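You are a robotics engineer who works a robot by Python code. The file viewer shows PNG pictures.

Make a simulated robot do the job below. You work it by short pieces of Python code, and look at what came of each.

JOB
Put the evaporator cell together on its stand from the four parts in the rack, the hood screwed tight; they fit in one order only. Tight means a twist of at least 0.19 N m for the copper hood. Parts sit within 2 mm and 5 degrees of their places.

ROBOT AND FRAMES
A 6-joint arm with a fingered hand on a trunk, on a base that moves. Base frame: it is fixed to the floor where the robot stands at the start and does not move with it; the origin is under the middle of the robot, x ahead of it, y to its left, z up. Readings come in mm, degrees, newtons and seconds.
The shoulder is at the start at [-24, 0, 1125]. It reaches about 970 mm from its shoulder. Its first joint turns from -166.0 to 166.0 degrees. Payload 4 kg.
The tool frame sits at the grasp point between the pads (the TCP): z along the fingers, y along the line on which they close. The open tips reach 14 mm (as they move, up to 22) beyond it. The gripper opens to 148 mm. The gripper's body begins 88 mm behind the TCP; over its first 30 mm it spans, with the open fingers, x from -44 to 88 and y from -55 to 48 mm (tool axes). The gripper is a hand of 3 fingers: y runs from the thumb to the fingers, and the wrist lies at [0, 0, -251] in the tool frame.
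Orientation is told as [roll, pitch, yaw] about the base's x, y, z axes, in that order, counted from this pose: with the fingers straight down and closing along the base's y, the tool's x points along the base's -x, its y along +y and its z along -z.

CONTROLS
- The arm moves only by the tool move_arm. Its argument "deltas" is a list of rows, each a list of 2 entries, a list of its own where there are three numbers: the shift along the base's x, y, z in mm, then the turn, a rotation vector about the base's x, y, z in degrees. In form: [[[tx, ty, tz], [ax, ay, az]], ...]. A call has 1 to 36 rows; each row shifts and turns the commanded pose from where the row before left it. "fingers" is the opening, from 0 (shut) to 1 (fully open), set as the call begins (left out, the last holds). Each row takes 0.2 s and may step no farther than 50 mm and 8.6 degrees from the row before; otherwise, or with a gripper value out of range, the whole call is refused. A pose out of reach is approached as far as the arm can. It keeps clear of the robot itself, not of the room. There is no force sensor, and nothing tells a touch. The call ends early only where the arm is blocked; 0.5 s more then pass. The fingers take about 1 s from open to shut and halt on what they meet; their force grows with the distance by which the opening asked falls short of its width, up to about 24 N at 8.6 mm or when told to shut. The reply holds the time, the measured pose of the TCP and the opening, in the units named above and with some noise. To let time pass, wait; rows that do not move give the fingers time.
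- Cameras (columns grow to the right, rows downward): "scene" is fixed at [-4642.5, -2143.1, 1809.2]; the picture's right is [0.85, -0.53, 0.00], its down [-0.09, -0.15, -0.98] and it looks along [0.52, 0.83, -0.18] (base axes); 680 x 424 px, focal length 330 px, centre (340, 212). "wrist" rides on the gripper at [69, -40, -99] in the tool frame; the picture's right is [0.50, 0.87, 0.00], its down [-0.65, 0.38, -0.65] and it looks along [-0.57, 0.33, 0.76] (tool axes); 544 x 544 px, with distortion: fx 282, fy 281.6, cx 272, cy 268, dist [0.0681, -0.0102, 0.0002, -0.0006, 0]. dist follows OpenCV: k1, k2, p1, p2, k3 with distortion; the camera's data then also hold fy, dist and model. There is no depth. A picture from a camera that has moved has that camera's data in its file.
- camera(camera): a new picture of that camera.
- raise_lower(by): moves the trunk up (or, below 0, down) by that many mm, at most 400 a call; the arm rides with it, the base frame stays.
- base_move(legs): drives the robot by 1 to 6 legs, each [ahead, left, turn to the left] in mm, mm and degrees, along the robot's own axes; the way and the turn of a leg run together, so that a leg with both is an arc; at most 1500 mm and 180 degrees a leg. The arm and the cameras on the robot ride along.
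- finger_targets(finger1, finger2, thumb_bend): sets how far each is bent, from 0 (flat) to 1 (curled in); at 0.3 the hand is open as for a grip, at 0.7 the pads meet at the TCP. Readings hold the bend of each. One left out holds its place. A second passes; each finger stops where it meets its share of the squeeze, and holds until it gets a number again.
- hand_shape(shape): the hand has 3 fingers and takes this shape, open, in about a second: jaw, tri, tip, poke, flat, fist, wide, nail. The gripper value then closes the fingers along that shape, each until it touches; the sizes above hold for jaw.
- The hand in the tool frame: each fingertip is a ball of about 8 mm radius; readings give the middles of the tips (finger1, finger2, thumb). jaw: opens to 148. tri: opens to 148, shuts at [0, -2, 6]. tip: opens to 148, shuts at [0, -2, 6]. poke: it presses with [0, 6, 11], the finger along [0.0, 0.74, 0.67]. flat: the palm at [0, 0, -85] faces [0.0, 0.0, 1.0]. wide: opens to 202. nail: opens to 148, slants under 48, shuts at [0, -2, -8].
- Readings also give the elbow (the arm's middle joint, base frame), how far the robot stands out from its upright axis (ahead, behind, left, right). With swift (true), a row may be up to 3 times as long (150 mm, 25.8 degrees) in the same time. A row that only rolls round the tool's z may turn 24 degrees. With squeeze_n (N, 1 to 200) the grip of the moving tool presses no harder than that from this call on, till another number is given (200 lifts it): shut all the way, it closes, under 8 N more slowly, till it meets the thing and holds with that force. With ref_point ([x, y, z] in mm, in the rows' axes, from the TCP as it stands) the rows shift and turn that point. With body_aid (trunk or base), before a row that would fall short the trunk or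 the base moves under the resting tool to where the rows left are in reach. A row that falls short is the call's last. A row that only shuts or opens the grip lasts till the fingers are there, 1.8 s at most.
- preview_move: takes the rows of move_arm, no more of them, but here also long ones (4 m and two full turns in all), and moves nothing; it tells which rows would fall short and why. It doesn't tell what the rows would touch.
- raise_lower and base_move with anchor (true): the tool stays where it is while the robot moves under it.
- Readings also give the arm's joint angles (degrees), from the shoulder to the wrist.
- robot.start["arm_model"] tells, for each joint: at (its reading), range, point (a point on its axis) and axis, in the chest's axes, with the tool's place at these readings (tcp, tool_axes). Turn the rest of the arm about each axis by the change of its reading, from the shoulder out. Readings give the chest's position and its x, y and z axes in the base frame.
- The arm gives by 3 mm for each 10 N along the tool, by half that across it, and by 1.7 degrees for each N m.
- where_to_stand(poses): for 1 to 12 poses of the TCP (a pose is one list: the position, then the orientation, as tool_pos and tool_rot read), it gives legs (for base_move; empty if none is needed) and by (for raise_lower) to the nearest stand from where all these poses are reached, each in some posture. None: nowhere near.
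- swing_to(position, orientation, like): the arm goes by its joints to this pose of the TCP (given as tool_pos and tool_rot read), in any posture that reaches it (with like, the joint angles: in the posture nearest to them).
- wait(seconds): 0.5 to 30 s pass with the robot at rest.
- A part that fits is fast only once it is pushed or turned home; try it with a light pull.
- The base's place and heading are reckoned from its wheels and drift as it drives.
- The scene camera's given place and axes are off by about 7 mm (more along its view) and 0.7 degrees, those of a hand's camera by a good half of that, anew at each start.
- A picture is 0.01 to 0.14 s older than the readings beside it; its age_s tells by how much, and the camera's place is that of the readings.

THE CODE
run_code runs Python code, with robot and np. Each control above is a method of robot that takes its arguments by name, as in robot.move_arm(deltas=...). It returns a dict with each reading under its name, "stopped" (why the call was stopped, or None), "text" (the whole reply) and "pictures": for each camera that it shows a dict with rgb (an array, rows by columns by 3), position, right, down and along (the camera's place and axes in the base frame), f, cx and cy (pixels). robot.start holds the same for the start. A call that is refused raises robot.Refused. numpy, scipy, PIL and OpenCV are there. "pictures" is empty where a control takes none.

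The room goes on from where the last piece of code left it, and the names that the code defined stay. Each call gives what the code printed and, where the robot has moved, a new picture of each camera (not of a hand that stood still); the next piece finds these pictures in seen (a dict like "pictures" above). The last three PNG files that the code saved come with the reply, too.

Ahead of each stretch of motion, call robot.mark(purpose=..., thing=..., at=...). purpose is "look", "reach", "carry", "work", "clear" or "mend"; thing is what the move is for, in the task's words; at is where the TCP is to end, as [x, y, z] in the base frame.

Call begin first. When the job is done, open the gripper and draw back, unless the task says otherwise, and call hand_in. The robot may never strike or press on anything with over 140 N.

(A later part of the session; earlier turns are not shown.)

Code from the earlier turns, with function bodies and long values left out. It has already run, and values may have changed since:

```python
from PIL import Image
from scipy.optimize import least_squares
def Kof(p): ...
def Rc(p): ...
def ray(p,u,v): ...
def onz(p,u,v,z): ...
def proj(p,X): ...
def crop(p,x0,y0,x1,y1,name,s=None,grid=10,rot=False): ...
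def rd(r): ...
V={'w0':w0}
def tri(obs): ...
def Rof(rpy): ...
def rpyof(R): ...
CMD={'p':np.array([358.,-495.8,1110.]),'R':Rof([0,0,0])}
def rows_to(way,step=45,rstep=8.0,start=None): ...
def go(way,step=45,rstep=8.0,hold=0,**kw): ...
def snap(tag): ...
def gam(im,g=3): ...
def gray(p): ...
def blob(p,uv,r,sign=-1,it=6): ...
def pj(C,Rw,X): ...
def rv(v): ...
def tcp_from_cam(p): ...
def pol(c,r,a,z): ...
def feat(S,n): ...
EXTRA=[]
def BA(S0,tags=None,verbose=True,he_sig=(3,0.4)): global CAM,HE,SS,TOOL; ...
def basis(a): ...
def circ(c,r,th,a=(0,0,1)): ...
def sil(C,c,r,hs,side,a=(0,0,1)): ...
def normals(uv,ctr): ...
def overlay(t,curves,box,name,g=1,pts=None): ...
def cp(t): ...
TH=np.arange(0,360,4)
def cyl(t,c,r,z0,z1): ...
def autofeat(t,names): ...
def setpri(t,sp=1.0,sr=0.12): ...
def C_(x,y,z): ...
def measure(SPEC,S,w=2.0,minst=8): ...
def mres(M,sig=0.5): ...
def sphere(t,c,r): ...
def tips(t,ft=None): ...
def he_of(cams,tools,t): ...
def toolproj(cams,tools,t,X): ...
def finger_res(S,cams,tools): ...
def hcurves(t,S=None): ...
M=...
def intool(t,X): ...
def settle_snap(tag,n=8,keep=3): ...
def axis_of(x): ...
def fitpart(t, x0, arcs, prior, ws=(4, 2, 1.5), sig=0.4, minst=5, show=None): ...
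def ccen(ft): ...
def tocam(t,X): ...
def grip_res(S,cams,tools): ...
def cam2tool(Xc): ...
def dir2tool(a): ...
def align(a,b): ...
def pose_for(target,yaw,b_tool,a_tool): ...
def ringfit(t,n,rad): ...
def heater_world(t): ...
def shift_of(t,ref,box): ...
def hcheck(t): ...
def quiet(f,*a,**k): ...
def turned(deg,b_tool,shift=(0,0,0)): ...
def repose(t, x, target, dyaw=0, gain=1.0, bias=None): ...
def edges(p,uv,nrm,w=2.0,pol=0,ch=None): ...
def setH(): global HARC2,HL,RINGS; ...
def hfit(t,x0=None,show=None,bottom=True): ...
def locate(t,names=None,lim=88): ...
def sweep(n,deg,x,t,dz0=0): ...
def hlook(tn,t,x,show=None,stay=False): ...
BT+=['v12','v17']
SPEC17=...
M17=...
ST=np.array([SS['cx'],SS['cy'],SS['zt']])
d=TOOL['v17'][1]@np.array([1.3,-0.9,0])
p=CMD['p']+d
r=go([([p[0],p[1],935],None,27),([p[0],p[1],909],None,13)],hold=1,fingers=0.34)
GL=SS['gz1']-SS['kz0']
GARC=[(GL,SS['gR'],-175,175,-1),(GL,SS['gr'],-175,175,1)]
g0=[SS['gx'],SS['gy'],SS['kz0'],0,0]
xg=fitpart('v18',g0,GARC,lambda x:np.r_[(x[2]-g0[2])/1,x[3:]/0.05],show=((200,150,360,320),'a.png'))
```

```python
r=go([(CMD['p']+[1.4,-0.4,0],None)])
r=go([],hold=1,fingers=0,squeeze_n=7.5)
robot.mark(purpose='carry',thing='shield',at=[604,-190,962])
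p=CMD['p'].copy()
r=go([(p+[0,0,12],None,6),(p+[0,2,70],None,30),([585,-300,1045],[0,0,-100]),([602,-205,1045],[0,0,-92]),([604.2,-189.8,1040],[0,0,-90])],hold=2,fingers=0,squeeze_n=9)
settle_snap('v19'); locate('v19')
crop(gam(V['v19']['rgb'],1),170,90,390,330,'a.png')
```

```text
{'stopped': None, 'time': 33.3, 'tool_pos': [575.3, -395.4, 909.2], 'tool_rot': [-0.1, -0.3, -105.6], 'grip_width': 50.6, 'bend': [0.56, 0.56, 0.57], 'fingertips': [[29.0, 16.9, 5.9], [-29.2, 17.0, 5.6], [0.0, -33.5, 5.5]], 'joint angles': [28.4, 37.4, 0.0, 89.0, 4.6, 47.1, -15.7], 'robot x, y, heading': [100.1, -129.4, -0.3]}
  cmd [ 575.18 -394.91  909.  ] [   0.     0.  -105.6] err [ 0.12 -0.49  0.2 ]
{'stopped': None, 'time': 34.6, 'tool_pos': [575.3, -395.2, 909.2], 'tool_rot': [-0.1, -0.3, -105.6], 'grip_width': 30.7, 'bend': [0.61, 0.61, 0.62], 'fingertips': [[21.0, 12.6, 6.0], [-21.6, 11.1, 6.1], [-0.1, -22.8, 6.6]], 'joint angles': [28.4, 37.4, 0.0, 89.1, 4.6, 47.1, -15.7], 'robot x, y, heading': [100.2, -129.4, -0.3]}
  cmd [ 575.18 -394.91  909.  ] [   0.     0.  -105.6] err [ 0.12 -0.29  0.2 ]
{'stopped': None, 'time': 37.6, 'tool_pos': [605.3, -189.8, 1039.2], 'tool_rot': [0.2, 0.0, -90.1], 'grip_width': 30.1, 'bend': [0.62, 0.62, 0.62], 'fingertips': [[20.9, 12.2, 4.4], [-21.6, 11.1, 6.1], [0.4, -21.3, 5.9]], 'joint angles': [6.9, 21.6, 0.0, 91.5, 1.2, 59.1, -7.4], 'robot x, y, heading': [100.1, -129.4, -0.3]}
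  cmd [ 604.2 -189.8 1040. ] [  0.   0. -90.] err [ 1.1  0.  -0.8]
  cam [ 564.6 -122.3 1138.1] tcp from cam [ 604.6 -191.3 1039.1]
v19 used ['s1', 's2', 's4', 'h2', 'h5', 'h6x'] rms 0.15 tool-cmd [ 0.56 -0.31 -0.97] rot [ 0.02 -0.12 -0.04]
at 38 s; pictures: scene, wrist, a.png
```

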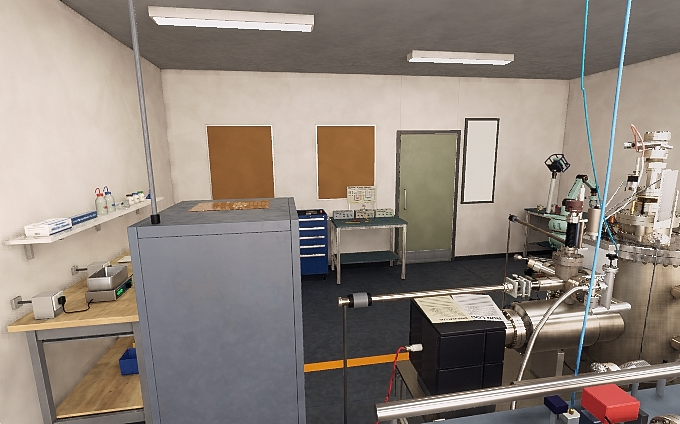

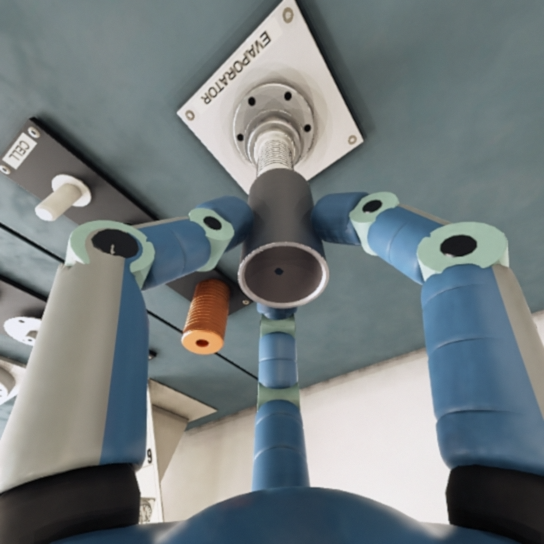

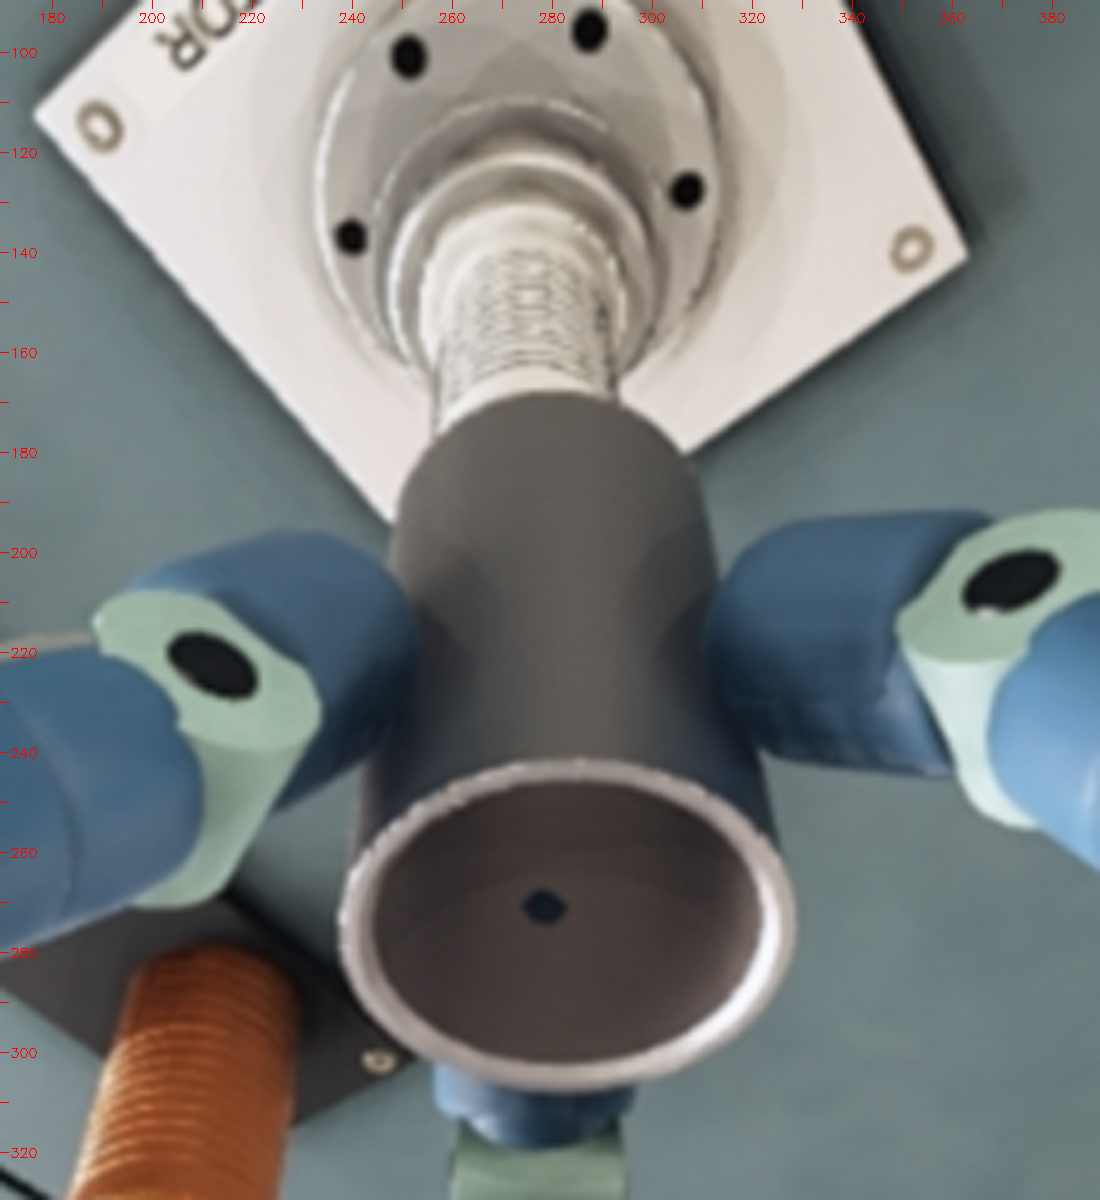

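```python
GARC=[(GL-0.6,17.75,100,260,-1),(GL-0.4,15.75,-80,80,1),(0.5,17.7,-70,70,1)]
g=TOOL['v19'][0]+TOOL['v19'][1]@np.array([0,0.5,50.2])
def gfit(t,x0,show=None,sz=1.0,arcs=None):
    x=fitpart(t,x0,arcs or GARC,lambda x:(x[2]-x0[2])/sz,ws=(4,2,1.5),minst=3,show=show)
    print('   bottom-ST',x[:3]-ST,'tilt',x[3:],'in tool',intool(t,x[:3]),(axis_of(x)@TOOL[t][1]*57.3)[:2]); return x
xg=gfit('v19',[*g,0,0],show=((215,150,345,320),'a.png'))
cur=[circ((ST[0],ST[1],z),r,TH) for z,r in [(919.2,15.4),(913.2,15.4),(913.2,20),(897,20),(897,24),(893,24)]]
overlay('v4',cur,(325,325,400,390),'b.png')
overlay('v3',cur,(230,155,335,255),'c.png')
```

```text
v19 fit [ 606.75 -188.95  989.66   -0.6    -0.34] sd [0.1  0.12 0.2  0.1  0.1 ] res [(17, 0.08, 0.61), (18, 0.01, 0.32), (17, 0.01, 0.36)]
   bottom-ST [ 2.39  0.87 70.51] tilt [-0.6  -0.34] in tool [ 1.15  1.89 49.37] [-0.32 -0.48]
at 38 s; pictures: a.png, b.png, c.png
```

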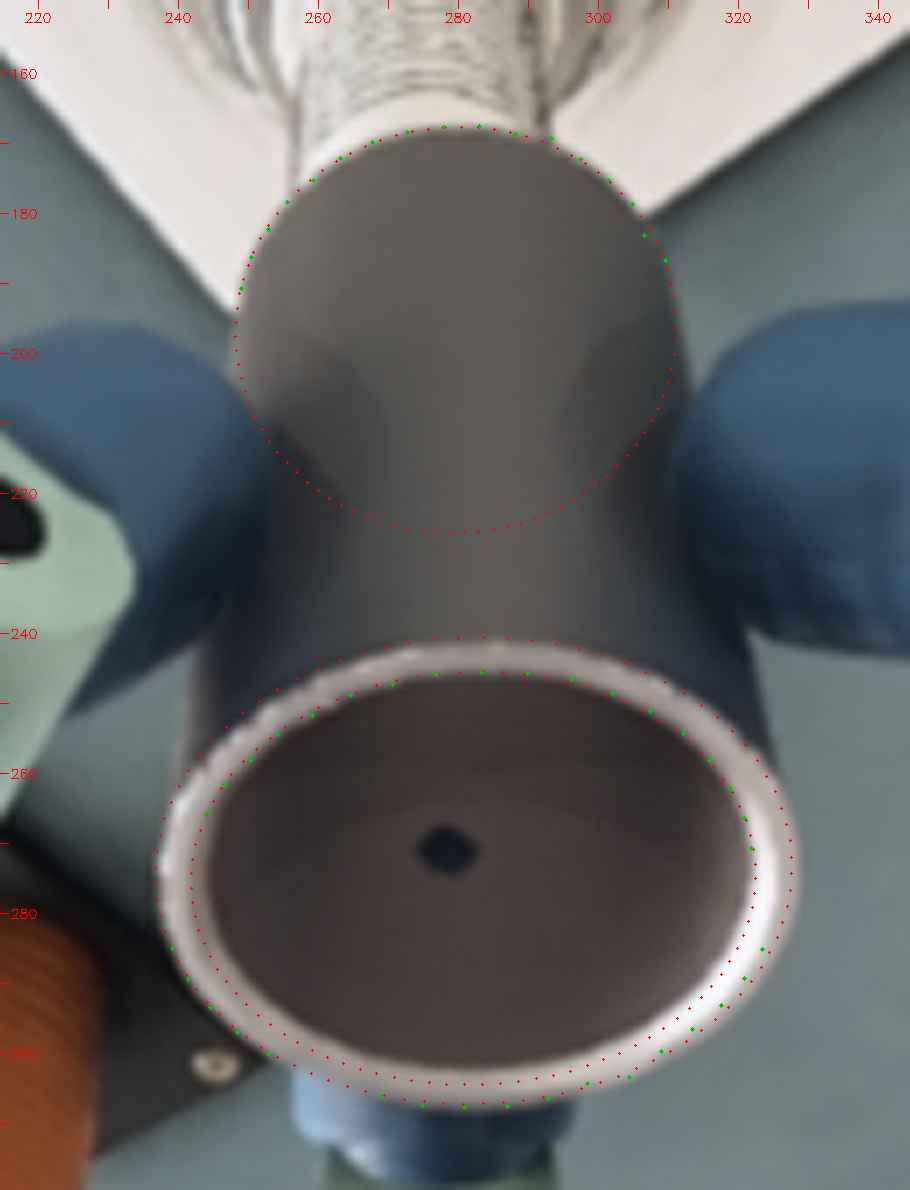

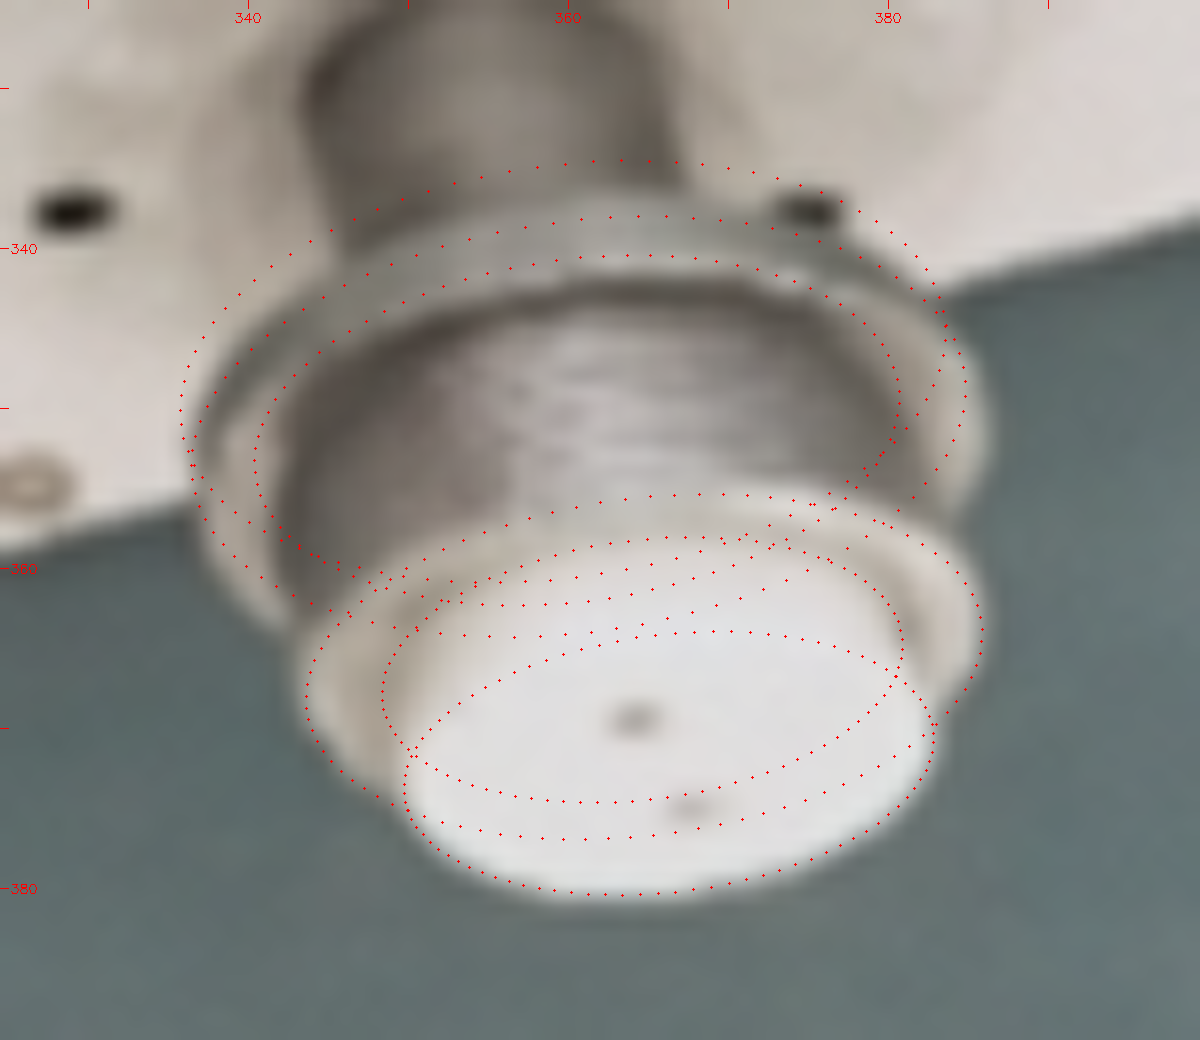

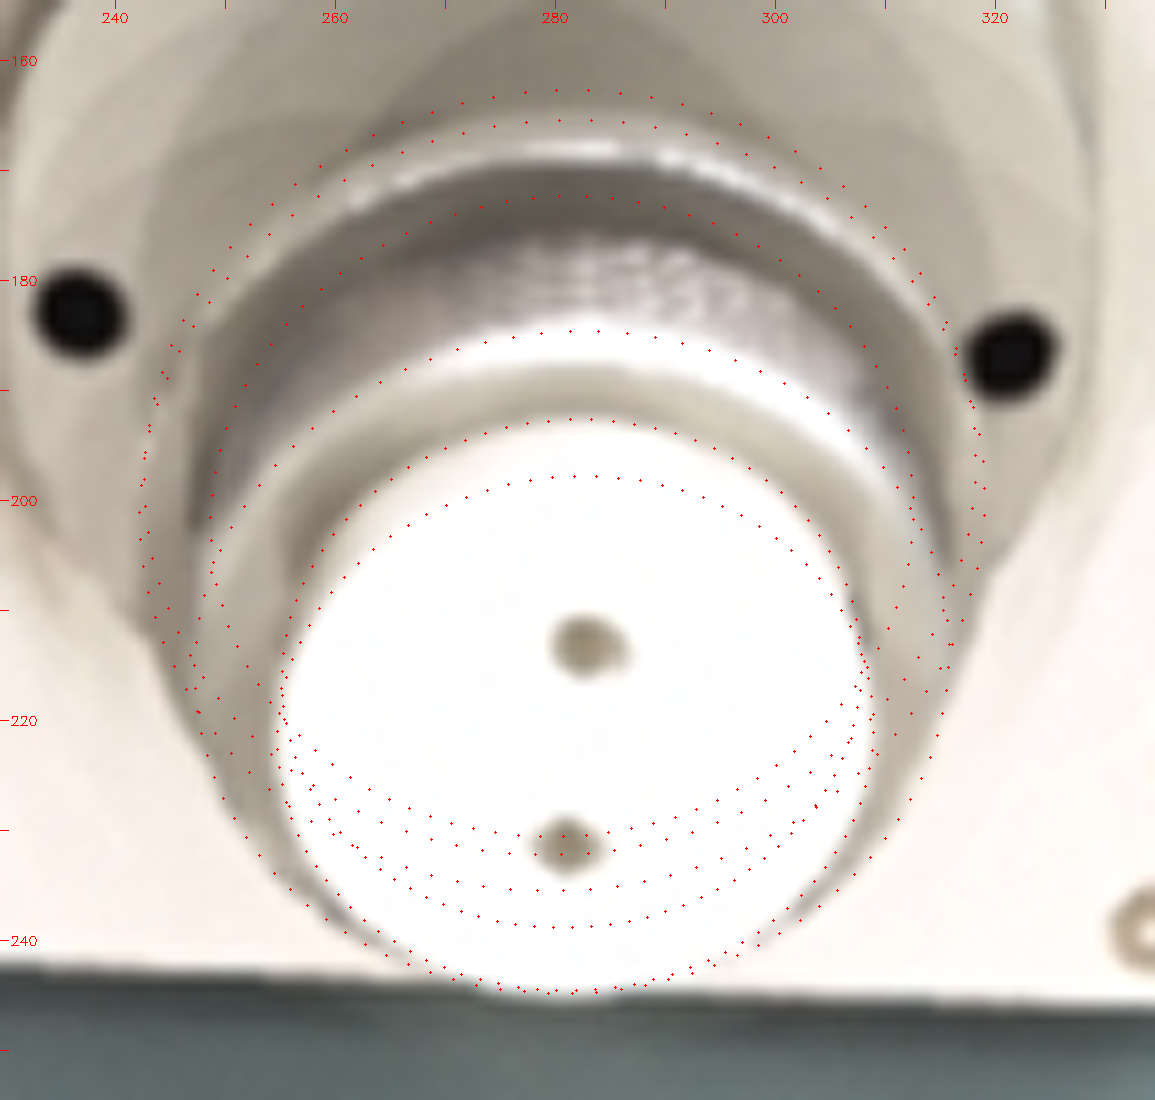

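```python
t='v19'
pa=repose(t,xg,ST+[0.3,0,66]); pb=repose(t,xg,ST+[0.3,0,48]); pc=repose(t,xg,ST+[0.3,0,4],bias=[0.5,-0.5,0.3])
r=go([pa,(pb[0],pb[1],9),(pc[0],pc[1],15)],hold=2)
def glook(tn,t,x,show=None,stay=False,sz=1.0):
    bt=intool(t,x[:3]); quiet(settle_snap,tn,6,2); locate(tn)
    g=TOOL[tn][0]+TOOL[tn][1]@bt; a=TOOL[tn][1]@TOOL[t][1].T@axis_of(x)
    return gfit(tn,x if stay else [*g,a[0]*57.3,a[1]*57.3],show=show,sz=sz),tn
xg,t=glook('v20',t,xg)
cur=[circ((ST[0],ST[1],z),r,TH) for z,r in [(913.2,15.4),(913.2,20),(900,24)]]+[circ(xg[:3],17.7,TH,axis_of(xg))]
overlay(t,cur,(225,135,335,245),'a.png')
```

```text
{'stopped': None, 'time': 39.6, 'tool_pos': [602.9, -190.3, 976.1], 'tool_rot': [-0.5, -0.3, -90.0], 'grip_width': 26.9, 'bend': [0.65, 0.65, 0.64], 'fingertips': [[16.2, 9.6, 2.8], [-15.8, 8.9, 4.3], [0.1, -16.1, 4.2]], 'joint angles': [6.6, 26.5, 0.0, 94.9, 0.6, 51.6, -6.8], 'robot x, y, heading': [100.1, -129.4, -0.3]}
  cmd [ 602.69 -190.18  972.24] [ -0.59  -0.35 -90.  ] err [ 0.21 -0.12  3.86]
v20 used ['s2', 's4', 'h2', 'h5', 'h6x'] rms 0.14 tool-cmd [-0.14 -0.37  3.12] rot [-0.   -0.03 -0.07]
v20 fit [ 604.77 -190.42  928.43   -2.69    3.66] sd [0.24 0.35 0.83 0.2  0.22] res [(10, 0.03, 0.45), (14, -0.19, 0.87)]
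   bottom-ST [ 0.41 -0.61  9.27] tilt [-2.69  3.66] in tool [ 0.41  2.69 46.91] [ 3.3  -3.25]
at 40 s; pictures: scene, wrist, a.png
```

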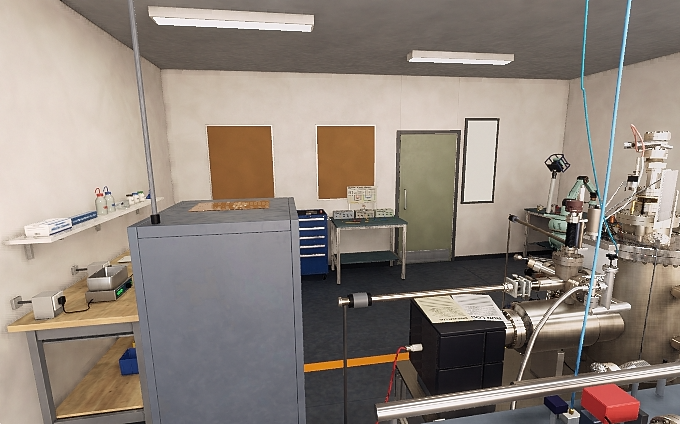

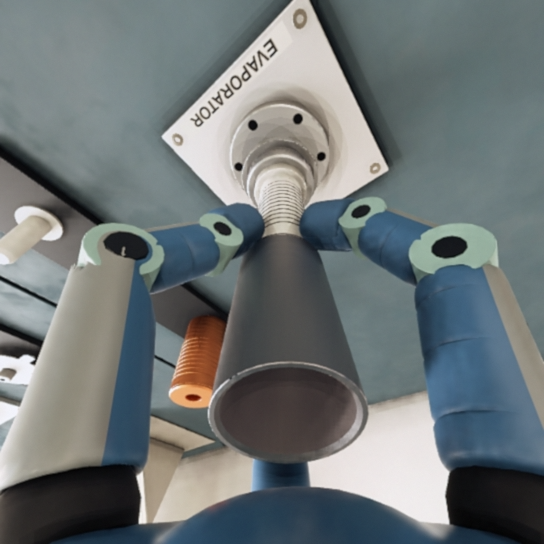

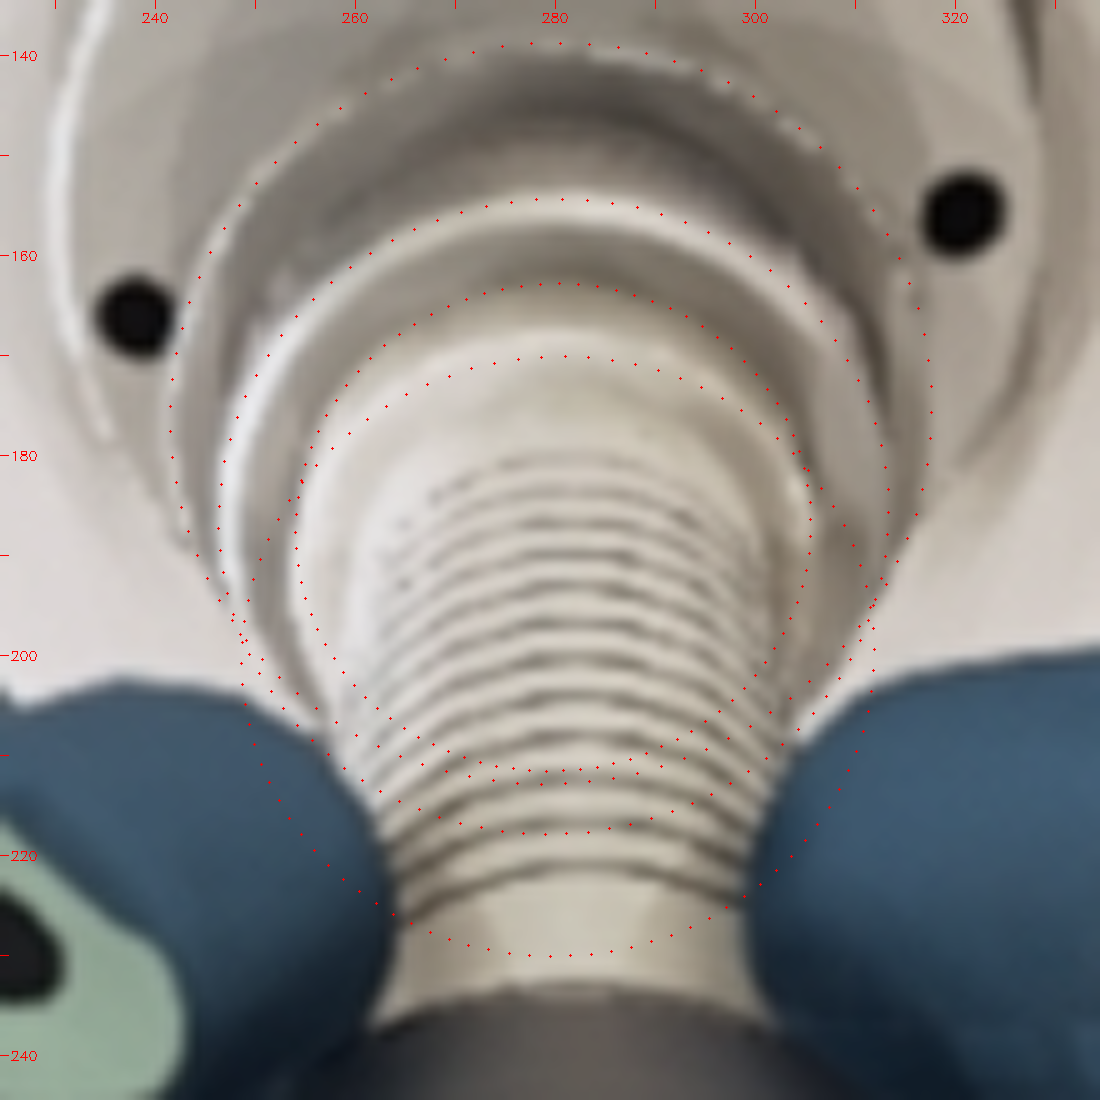

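```python
t='v20'
for z in (1035,1040,1045,1050,1055):
    a=onz(cp(t),209,408,z); b=onz(cp(t),368,405,z); c=onz(cp(t),288,362,z); d=onz(cp(t),289,461,z); print(z,np.linalg.norm(a-b),np.linalg.norm(c-d),(c+d)/2-ST)
crop(gam(V[t]['rgb'],0.7),190,200,390,480,'a.png')
crop(gam(V['v17']['rgb'],0.4),235,160,320,245,'b.png')
crop(gam(V['v19']['rgb'],0.5),225,225,340,320,'c.png')
```

```text
1035 47.49032832853298 74.65795906058712 [ 13.95 -20.56 115.84]
1040 41.15637834779314 64.70056784015684 [  6.55  -9.3  120.84]
1045 34.82242836705319 54.74317661972662 [ -0.85   1.96 125.84]
1050 28.488478386313357 44.78578539929629 [ -8.26  13.21 130.84]
1055 22.15452840557343 34.828394178866034 [-15.66  24.47 135.84]
at 40 s; pictures: a.png, b.png, c.png
```

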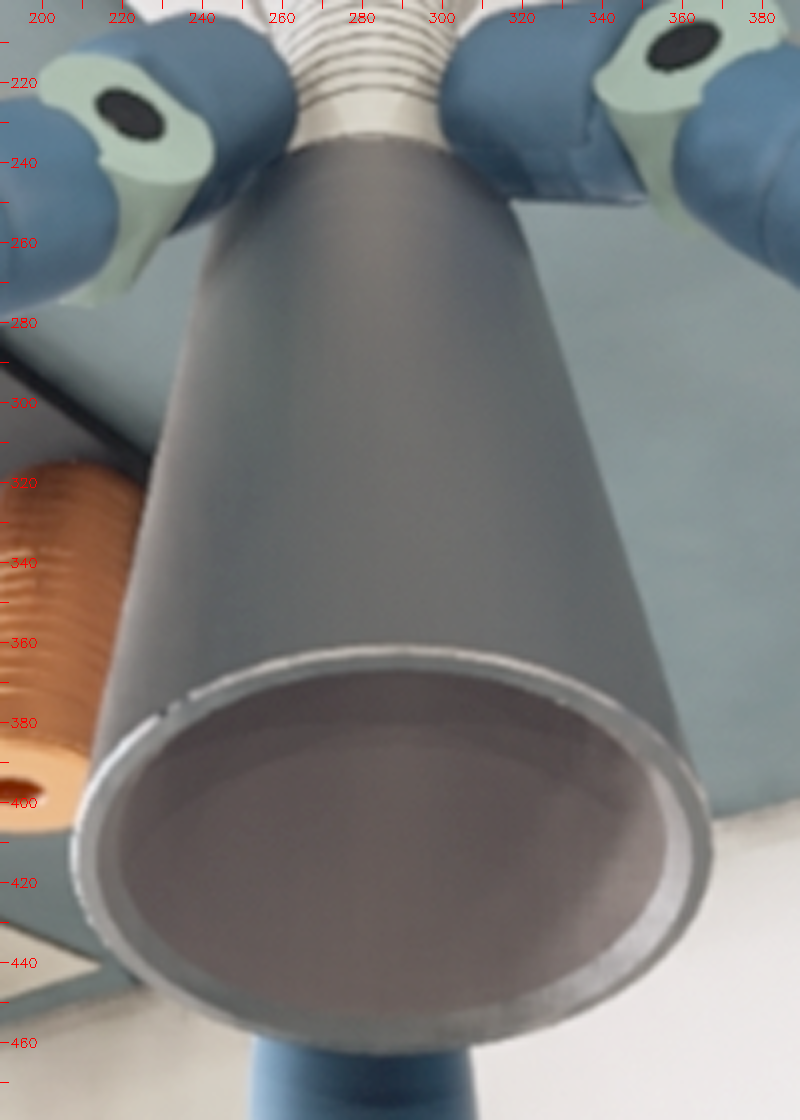

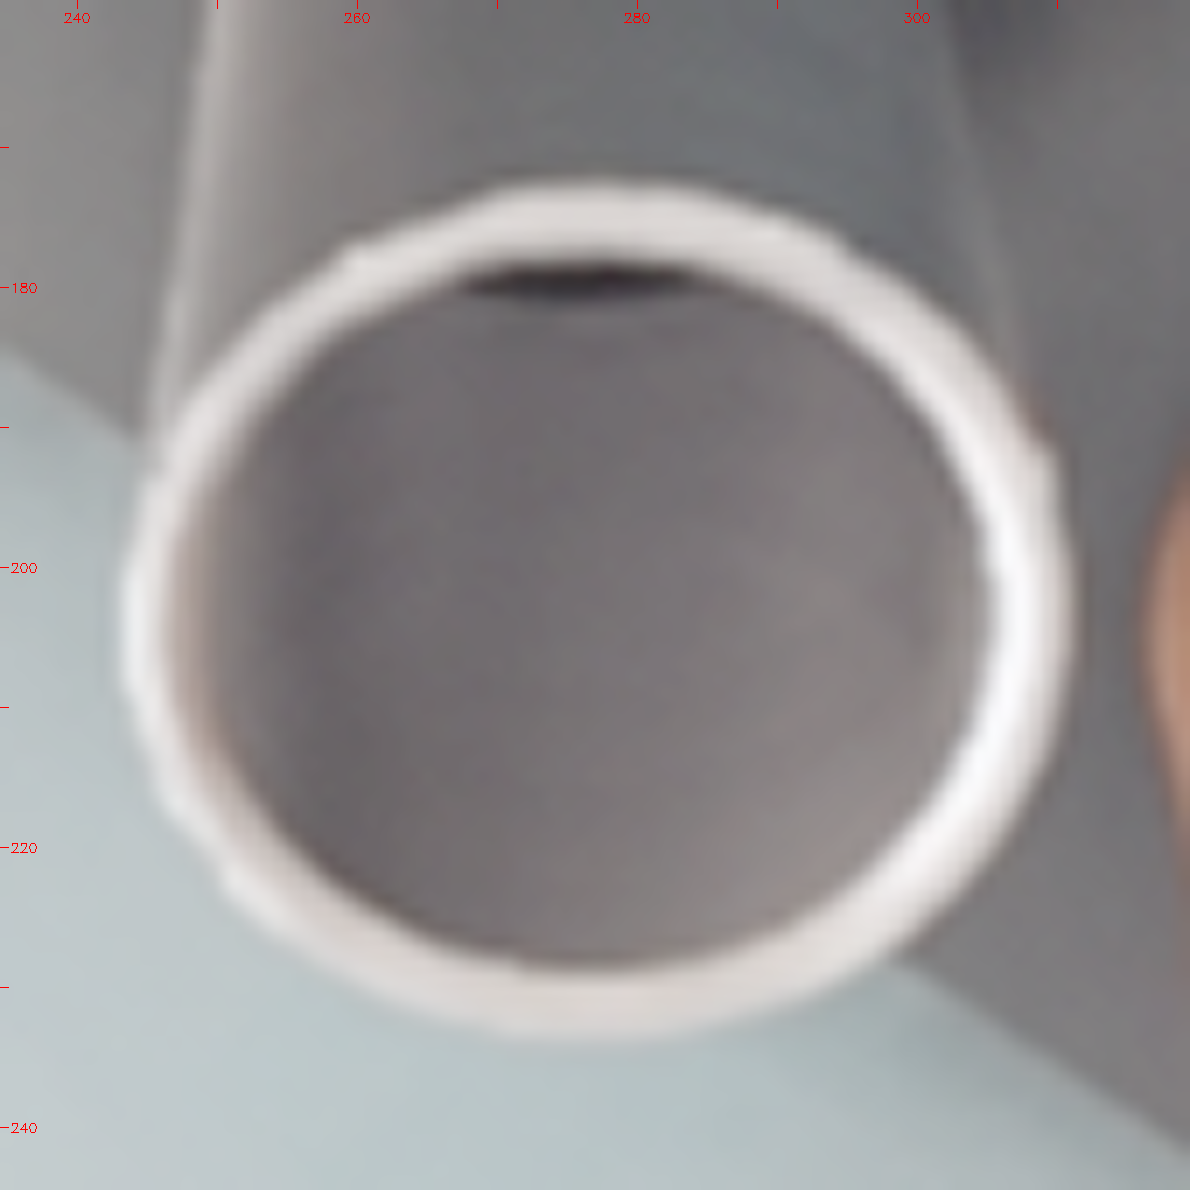

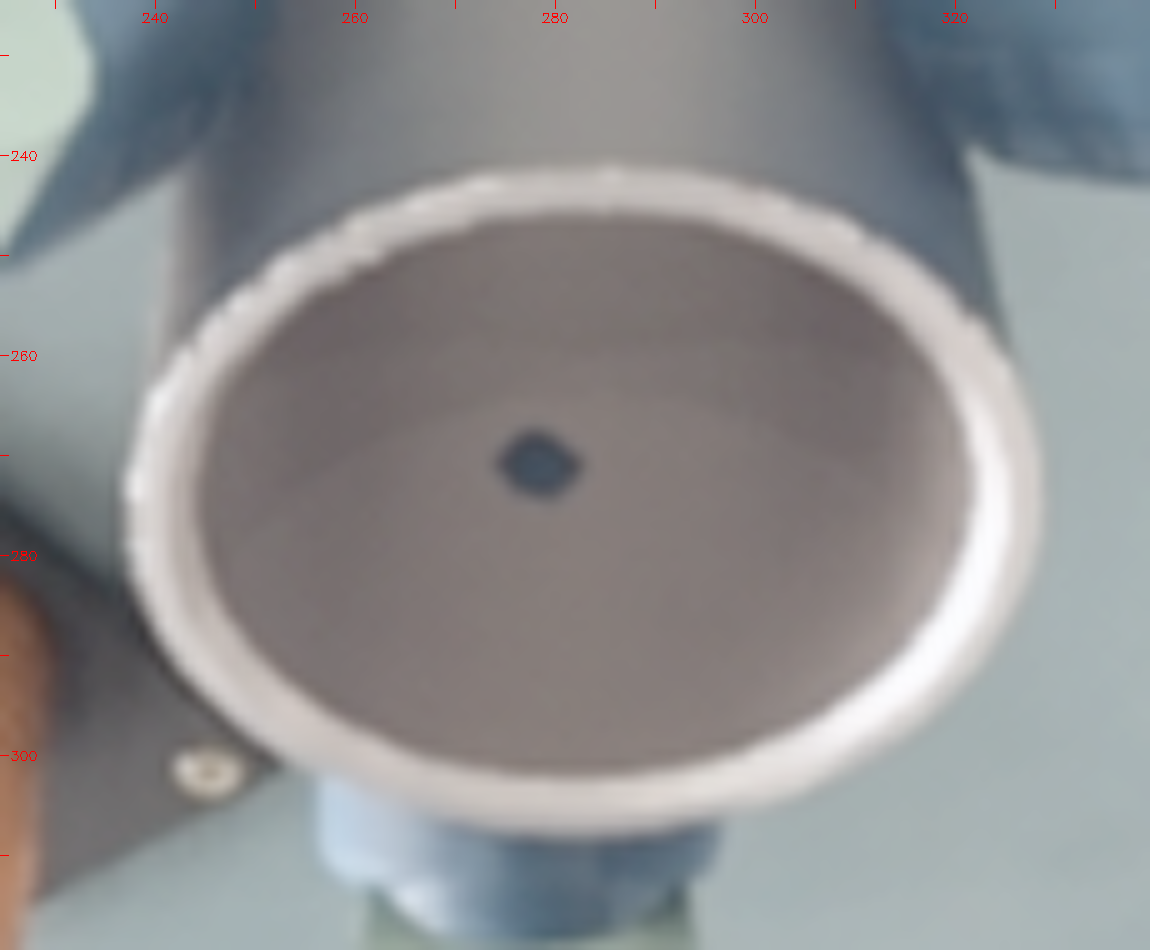

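```python
t='v20'; C,Rw=CAM[t]
def unproj(t,uv): return np.array([ray(cp(t),*q) for q in uv])
# hand-picked outline points (top outer rim, silhouettes, bottom arc)
rim=np.array([(207.3,410),(367.7,410),(290,463),(290,360.8),(230,445.5),(350,445.5)])
def dist_curve(uv,X):
    P=pj(C,Rw,X); return np.array([np.min(np.linalg.norm(P-q,axis=1)) for q in uv])
T1=np.arange(0,360,0.25)
def f(x):
    a=axis_of(x); return np.r_[dist_curve(rim,circ(x[:3]+a*65.6,17.7,T1,a)),dist_curve(np.array([(282,233),(263,237),(301,237)]),circ(x[:3]+a*0.4,17.6,T1,a))]
s=least_squares(f,[ST[0]+4,ST[1]-7,979,-4,7],diff_step=1e-4,x_scale=1); print(s.x[:3]-ST,s.x[3:],s.fun)
A20=[(65.5,17.7,-175,175,0),(0.4,17.6,-25,25,1),('sil',17.7,22,58,1,0),('sil',17.7,22,58,-1,0)]
xs=fitpart(t,s.x,A20,lambda x:0*x[0],ws=(3,1.5),minst=3,show=((190,200,390,480),'a.png'))
print('bottom-ST',xs[:3]-ST,xs[3:],'tool',intool(t,xs[:3]),axis_of(xs)@TOOL[t][1]*57.3, 'top',xs[:3]+66*axis_of(xs)-ST)
xh=fitpart(t,[*ST,0,0],RINGS[:4]+[(50.5,12.2,-35,35,2),(46.75,12.2,-35,35,2)],lambda x:np.r_[(x[2]-ST[2])/1,x[3:]/1],ws=(1.3,1),minst=2); print(xh[:3]-ST)
print(V['v17']['rgb'][176:186,276], V['v17']['rgb'][95,192],V['v17']['rgb'][100,260])
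```

```text
[ 2.93 -3.6  62.84] [-6.83  9.68] [0.22 0.38 0.45 0.14 0.95 0.59 0.03 0.81 0.74]
v20 fit [ 606.17 -193.84  982.2    -5.9    10.2 ] sd [0.08 0.09 0.03 0.07 0.07] res [(42, 0.0, 0.31), (6, -0.12, 0.31), (7, 0.04, 0.11), (8, 0.04, 0.05)]
bottom-ST [ 1.81 -4.02 63.04] [-5.9 10.2] tool [-3.32  3.56 -6.85] [  9.64  -6.34 -56.13] top [ -4.85   7.48 127.69]
v20 fit [ 604.85 -189.93  919.18   -0.22    0.6 ] sd [0.23 0.31 0.95 0.23 0.25] res [(10, -0.11, 0.13), (12, -0.03, 0.23), (10, 0.09, 0.14), (8, 0.08, 0.1), (8, -0.07, 0.1), (8, 0.01, 0.09)]
[ 0.48 -0.12  0.02]
[[162 153 149]
 [118 110 107]
 [ 53  48  47]
 [ 11   8   8]
 [  6   5   6]
 [ 15  13  15]
 [ 31  28  30]
 [ 33  30  32]
 [ 30  27  29]
 [ 31  27  30]] [2 2 2] [52 51 52]
at 40 s; pictures: a.png
```

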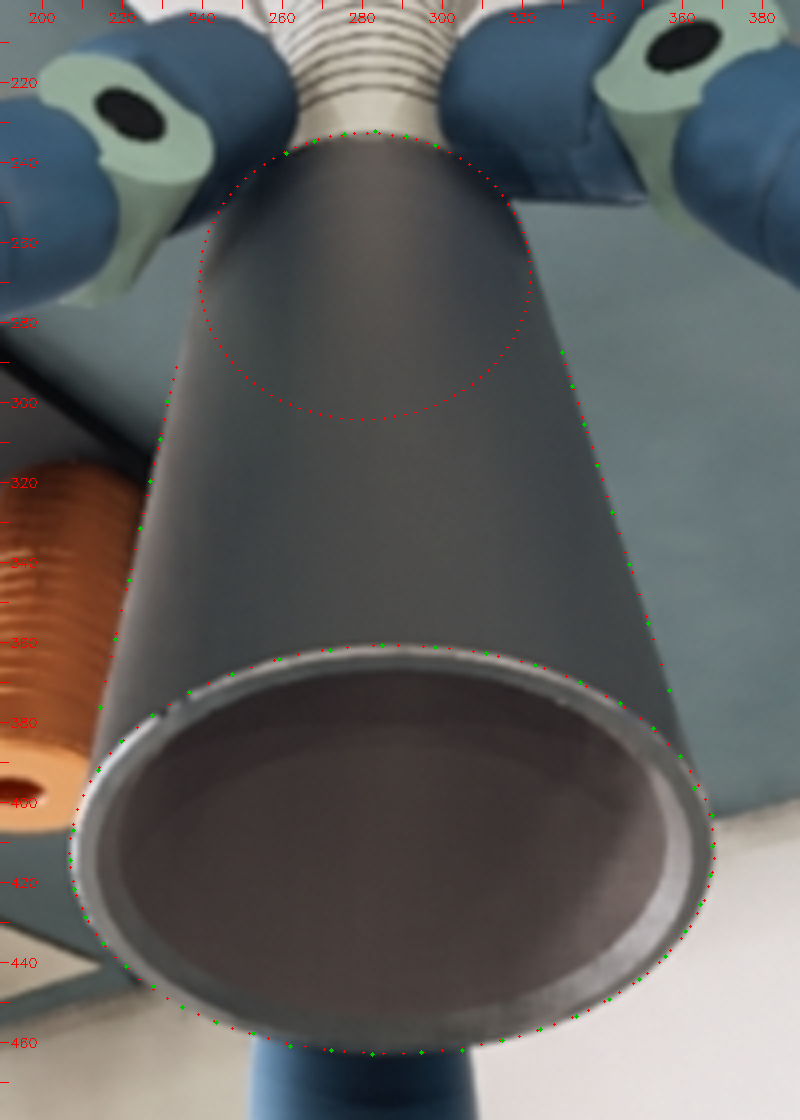

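```python
robot.mark(purpose='mend',thing='shield stuck on top of the heater',at=[603,-190,975])
r=go([(CMD['p']+[0.6,0,3.2],None)],hold=1)
r=go([],hold=2,fingers=24.5/148)
def sfit(tn,x0,show=None,ws=(8,4,2,1.5)):
    quiet(settle_snap,tn,6,2); quiet(locate,tn)
    x=fitpart(tn,x0,[(65.5,17.7,-175,175,0),('sil',17.7,22,58,1,0),('sil',17.7,22,58,-1,0),(0.4,17.6,-25,25,1)],lambda x:0*x[0],ws=ws,minst=3,show=show)
    print('bottom-ST',x[:3]-ST,'tilt',x[3:],'top',x[:3]+66*axis_of(x)-ST); return x
xs=sfit('v21',xs,show=((180,190,400,490),'a.png'))
```

```text
{'stopped': None, 'time': 40.1, 'tool_pos': [603.3, -189.6, 976.2], 'tool_rot': [-0.5, -0.3, -90.1], 'grip_width': 26.1, 'bend': [0.65, 0.65, 0.64], 'fingertips': [[16.2, 9.6, 2.8], [-15.8, 8.9, 4.3], [-1.0, -16.3, 5.4]], 'joint angles': [6.5, 26.5, 0.0, 94.7, 0.6, 51.8, -6.7], 'robot x, y, heading': [100.1, -129.4, -0.3]}
  cmd [ 603.29 -190.18  975.44] [ -0.59  -0.35 -90.  ] err [0.01 0.58 0.76]
{'stopped': None, 'time': 41.0, 'tool_pos': [603.3, -189.4, 976.2], 'tool_rot': [-0.5, -0.3, -90.0], 'grip_width': 26.5, 'bend': [0.65, 0.65, 0.64], 'fingertips': [[15.4, 9.3, 3.8], [-15.8, 8.9, 4.3], [0.5, -17.6, 4.8]], 'joint angles': [6.5, 26.5, 0.0, 94.7, 0.6, 51.8, -6.7], 'robot x, y, heading': [100.1, -129.4, -0.3]}
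  cmd [ 603.29 -190.18  975.44] [ -0.59  -0.35 -90.  ] err [0.01 0.78 0.76]
v21 fit [ 607.46 -192.5   982.35   -5.32   10.01] sd [0.12 0.13 0.04 0.11 0.11] res [(36, 0.0, 0.72), (8, -0.11, 0.72), (7, -0.45, 0.93), (6, 0.35, 0.62)]
bottom-ST [ 3.09 -2.68 63.19] tilt [-5.32 10.01] top [ -2.92   8.62 127.94]
at 41 s; pictures: scene, wrist, a.png
```

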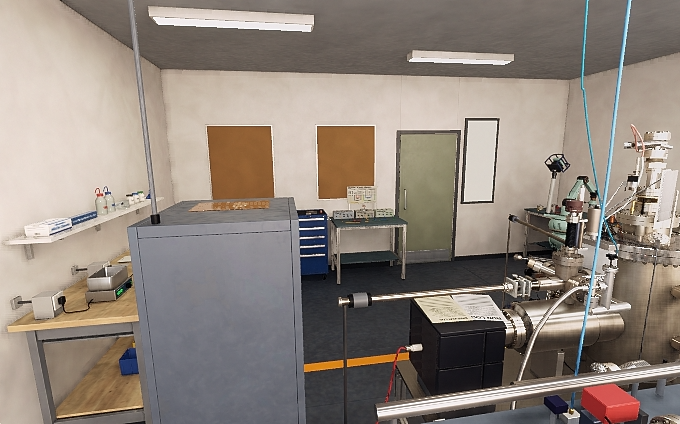

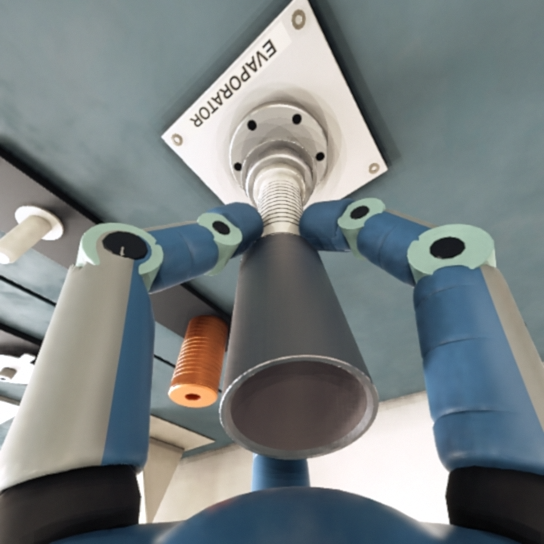

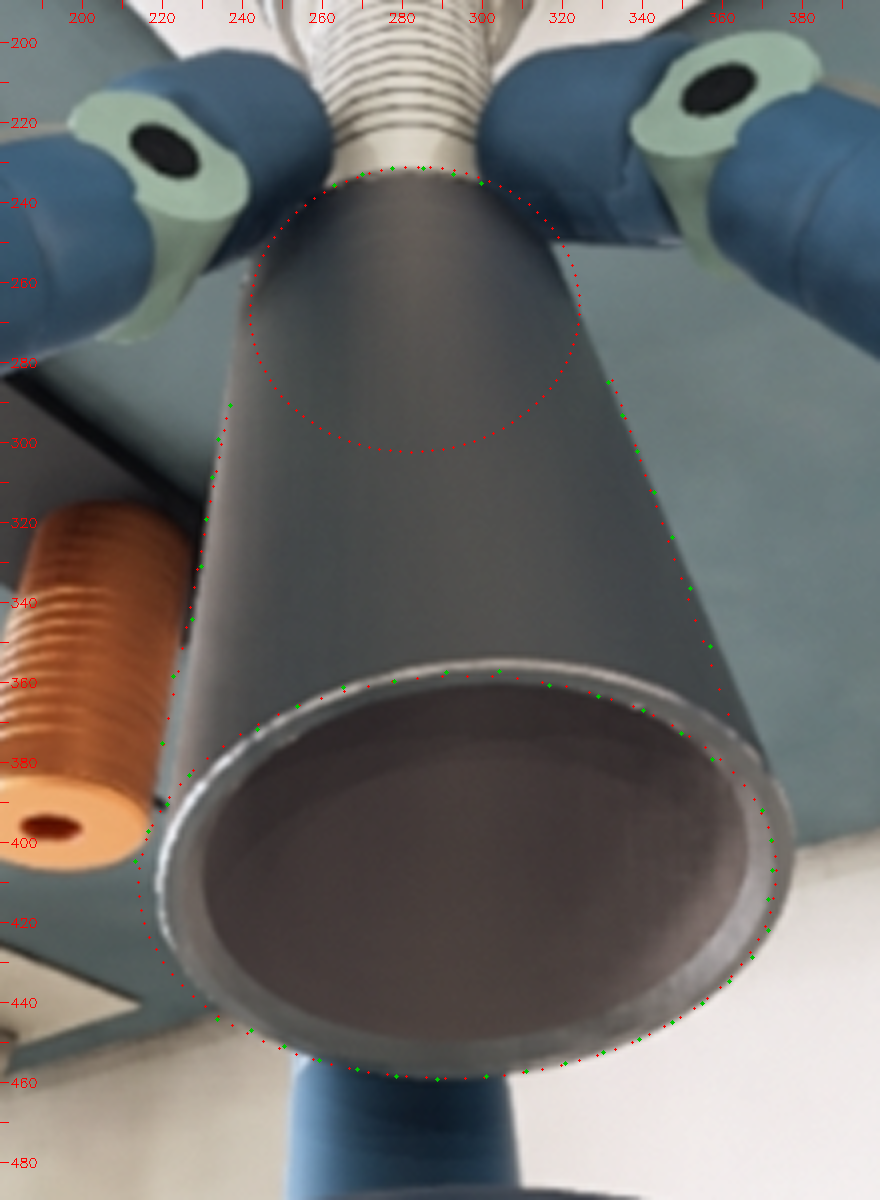

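```python
r=go([],hold=3,fingers=33/148)
quiet(settle_snap,'v22',6,2); quiet(locate,'v22')
overlay('v22',cyl('v22',ST,17.7,ST[2]+58.3,ST[2]+124),(180,170,400,490),'a.png')
```

```text
{'stopped': None, 'time': 42.2, 'tool_pos': [604.4, -189.6, 975.0], 'tool_rot': [-0.6, -0.3, -90.0], 'grip_width': 31.3, 'bend': [0.64, 0.63, 0.62], 'fingertips': [[17.2, 9.7, 4.3], [-19.2, 10.8, 4.8], [0.4, -20.7, 5.3]], 'joint angles': [6.5, 26.6, 0.0, 94.7, 0.6, 51.8, -6.7], 'robot x, y, heading': [100.1, -129.4, -0.3]}
  cmd [ 603.29 -190.18  975.44] [ -0.59  -0.35 -90.  ] err [ 1.11  0.58 -0.44]
at 42 s; pictures: scene, wrist, a.png
```

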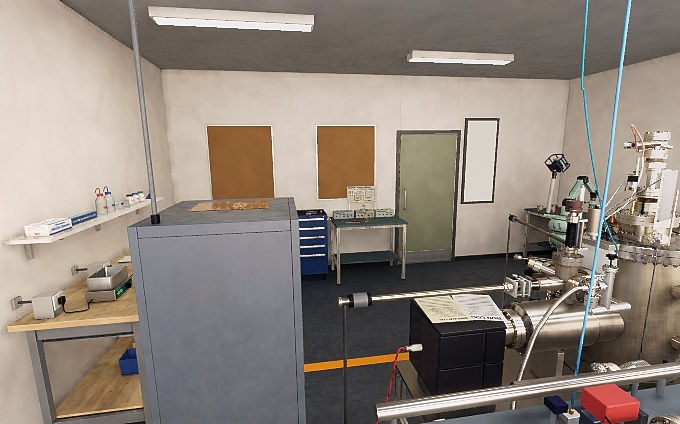

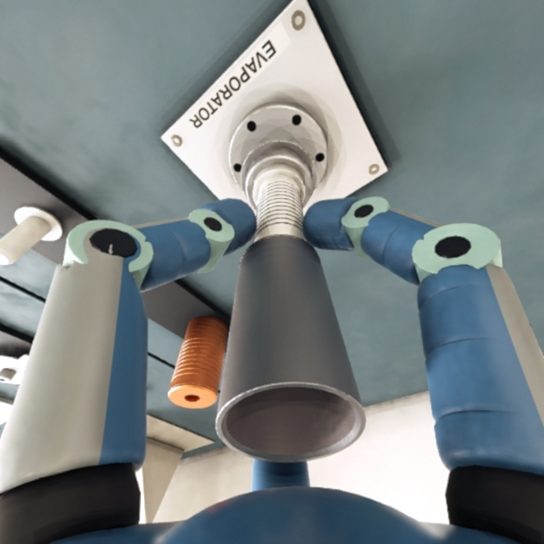

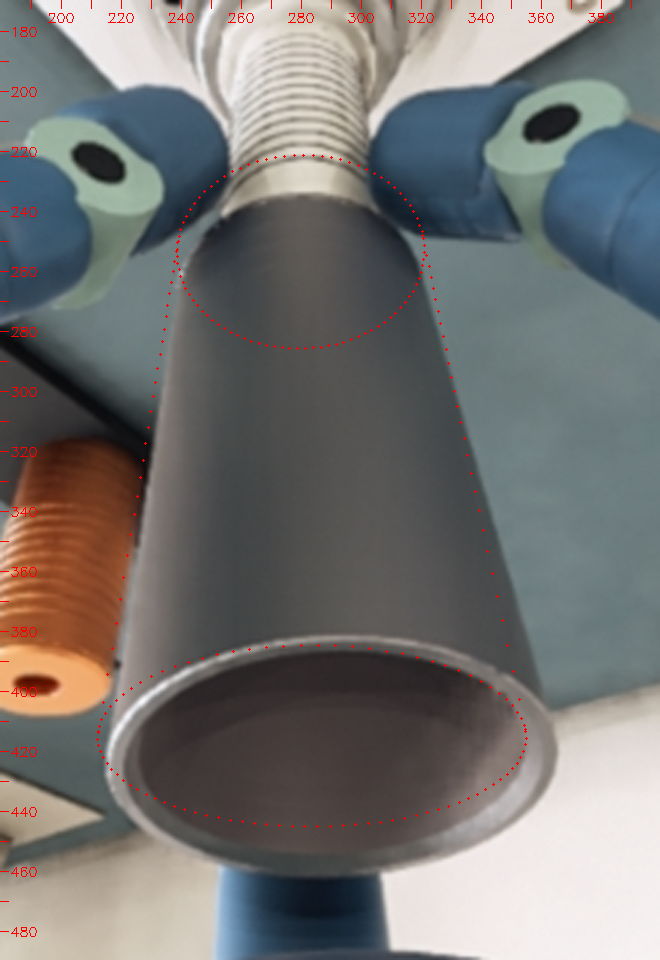

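```python
def rimguess(t,rim,bot,x0):
    global C,Rw
    C,Rw=CAM[t]
    f=lambda x:np.r_[dist_curve(np.array(rim),circ(x[:3]+axis_of(x)*65.6,17.7,T1,axis_of(x))),dist_curve(np.array(bot),circ(x[:3]+axis_of(x)*0.4,17.6,T1,axis_of(x)))]
    return least_squares(f,x0,diff_step=1e-4,x_scale=1).x
x0=rimguess('v22',[(214.5,423),(365,417),(292,381),(288,461.5),(240,450),(345,446)],[(283,234),(260,239.5),(303,239)],[ST[0]+3,ST[1]-4,980,-2,5])
xs=fitpart('v22',x0,[(65.5,17.7,-175,175,0),('sil',17.7,10,58,1,0),('sil',17.7,10,58,-1,0),(0.4,17.6,-45,45,1)],lambda x:0*x[0],ws=(3,1.5),minst=3,show=((190,200,390,480),'a.png'))
print('bottom-ST',xs[:3]-ST,'tilt',xs[3:],'top',xs[:3]+66*axis_of(xs)-ST,'tool',intool('v22',xs[:3]))
```

```text
v22 fit [ 606.66 -193.77  980.9    -2.26    6.43] sd [0.07 0.07 0.04 0.06 0.06] res [(37, 0.03, 0.25), (6, -0.07, 0.38), (8, 0.02, 0.02), (11, -0.06, 0.2)]
bottom-ST [ 2.3  -3.96 61.74] tilt [-2.26  6.43] top [ -0.28   3.4  127.28] tool [-4.09  3.47 -5.53]
at 42 s; pictures: a.png
```

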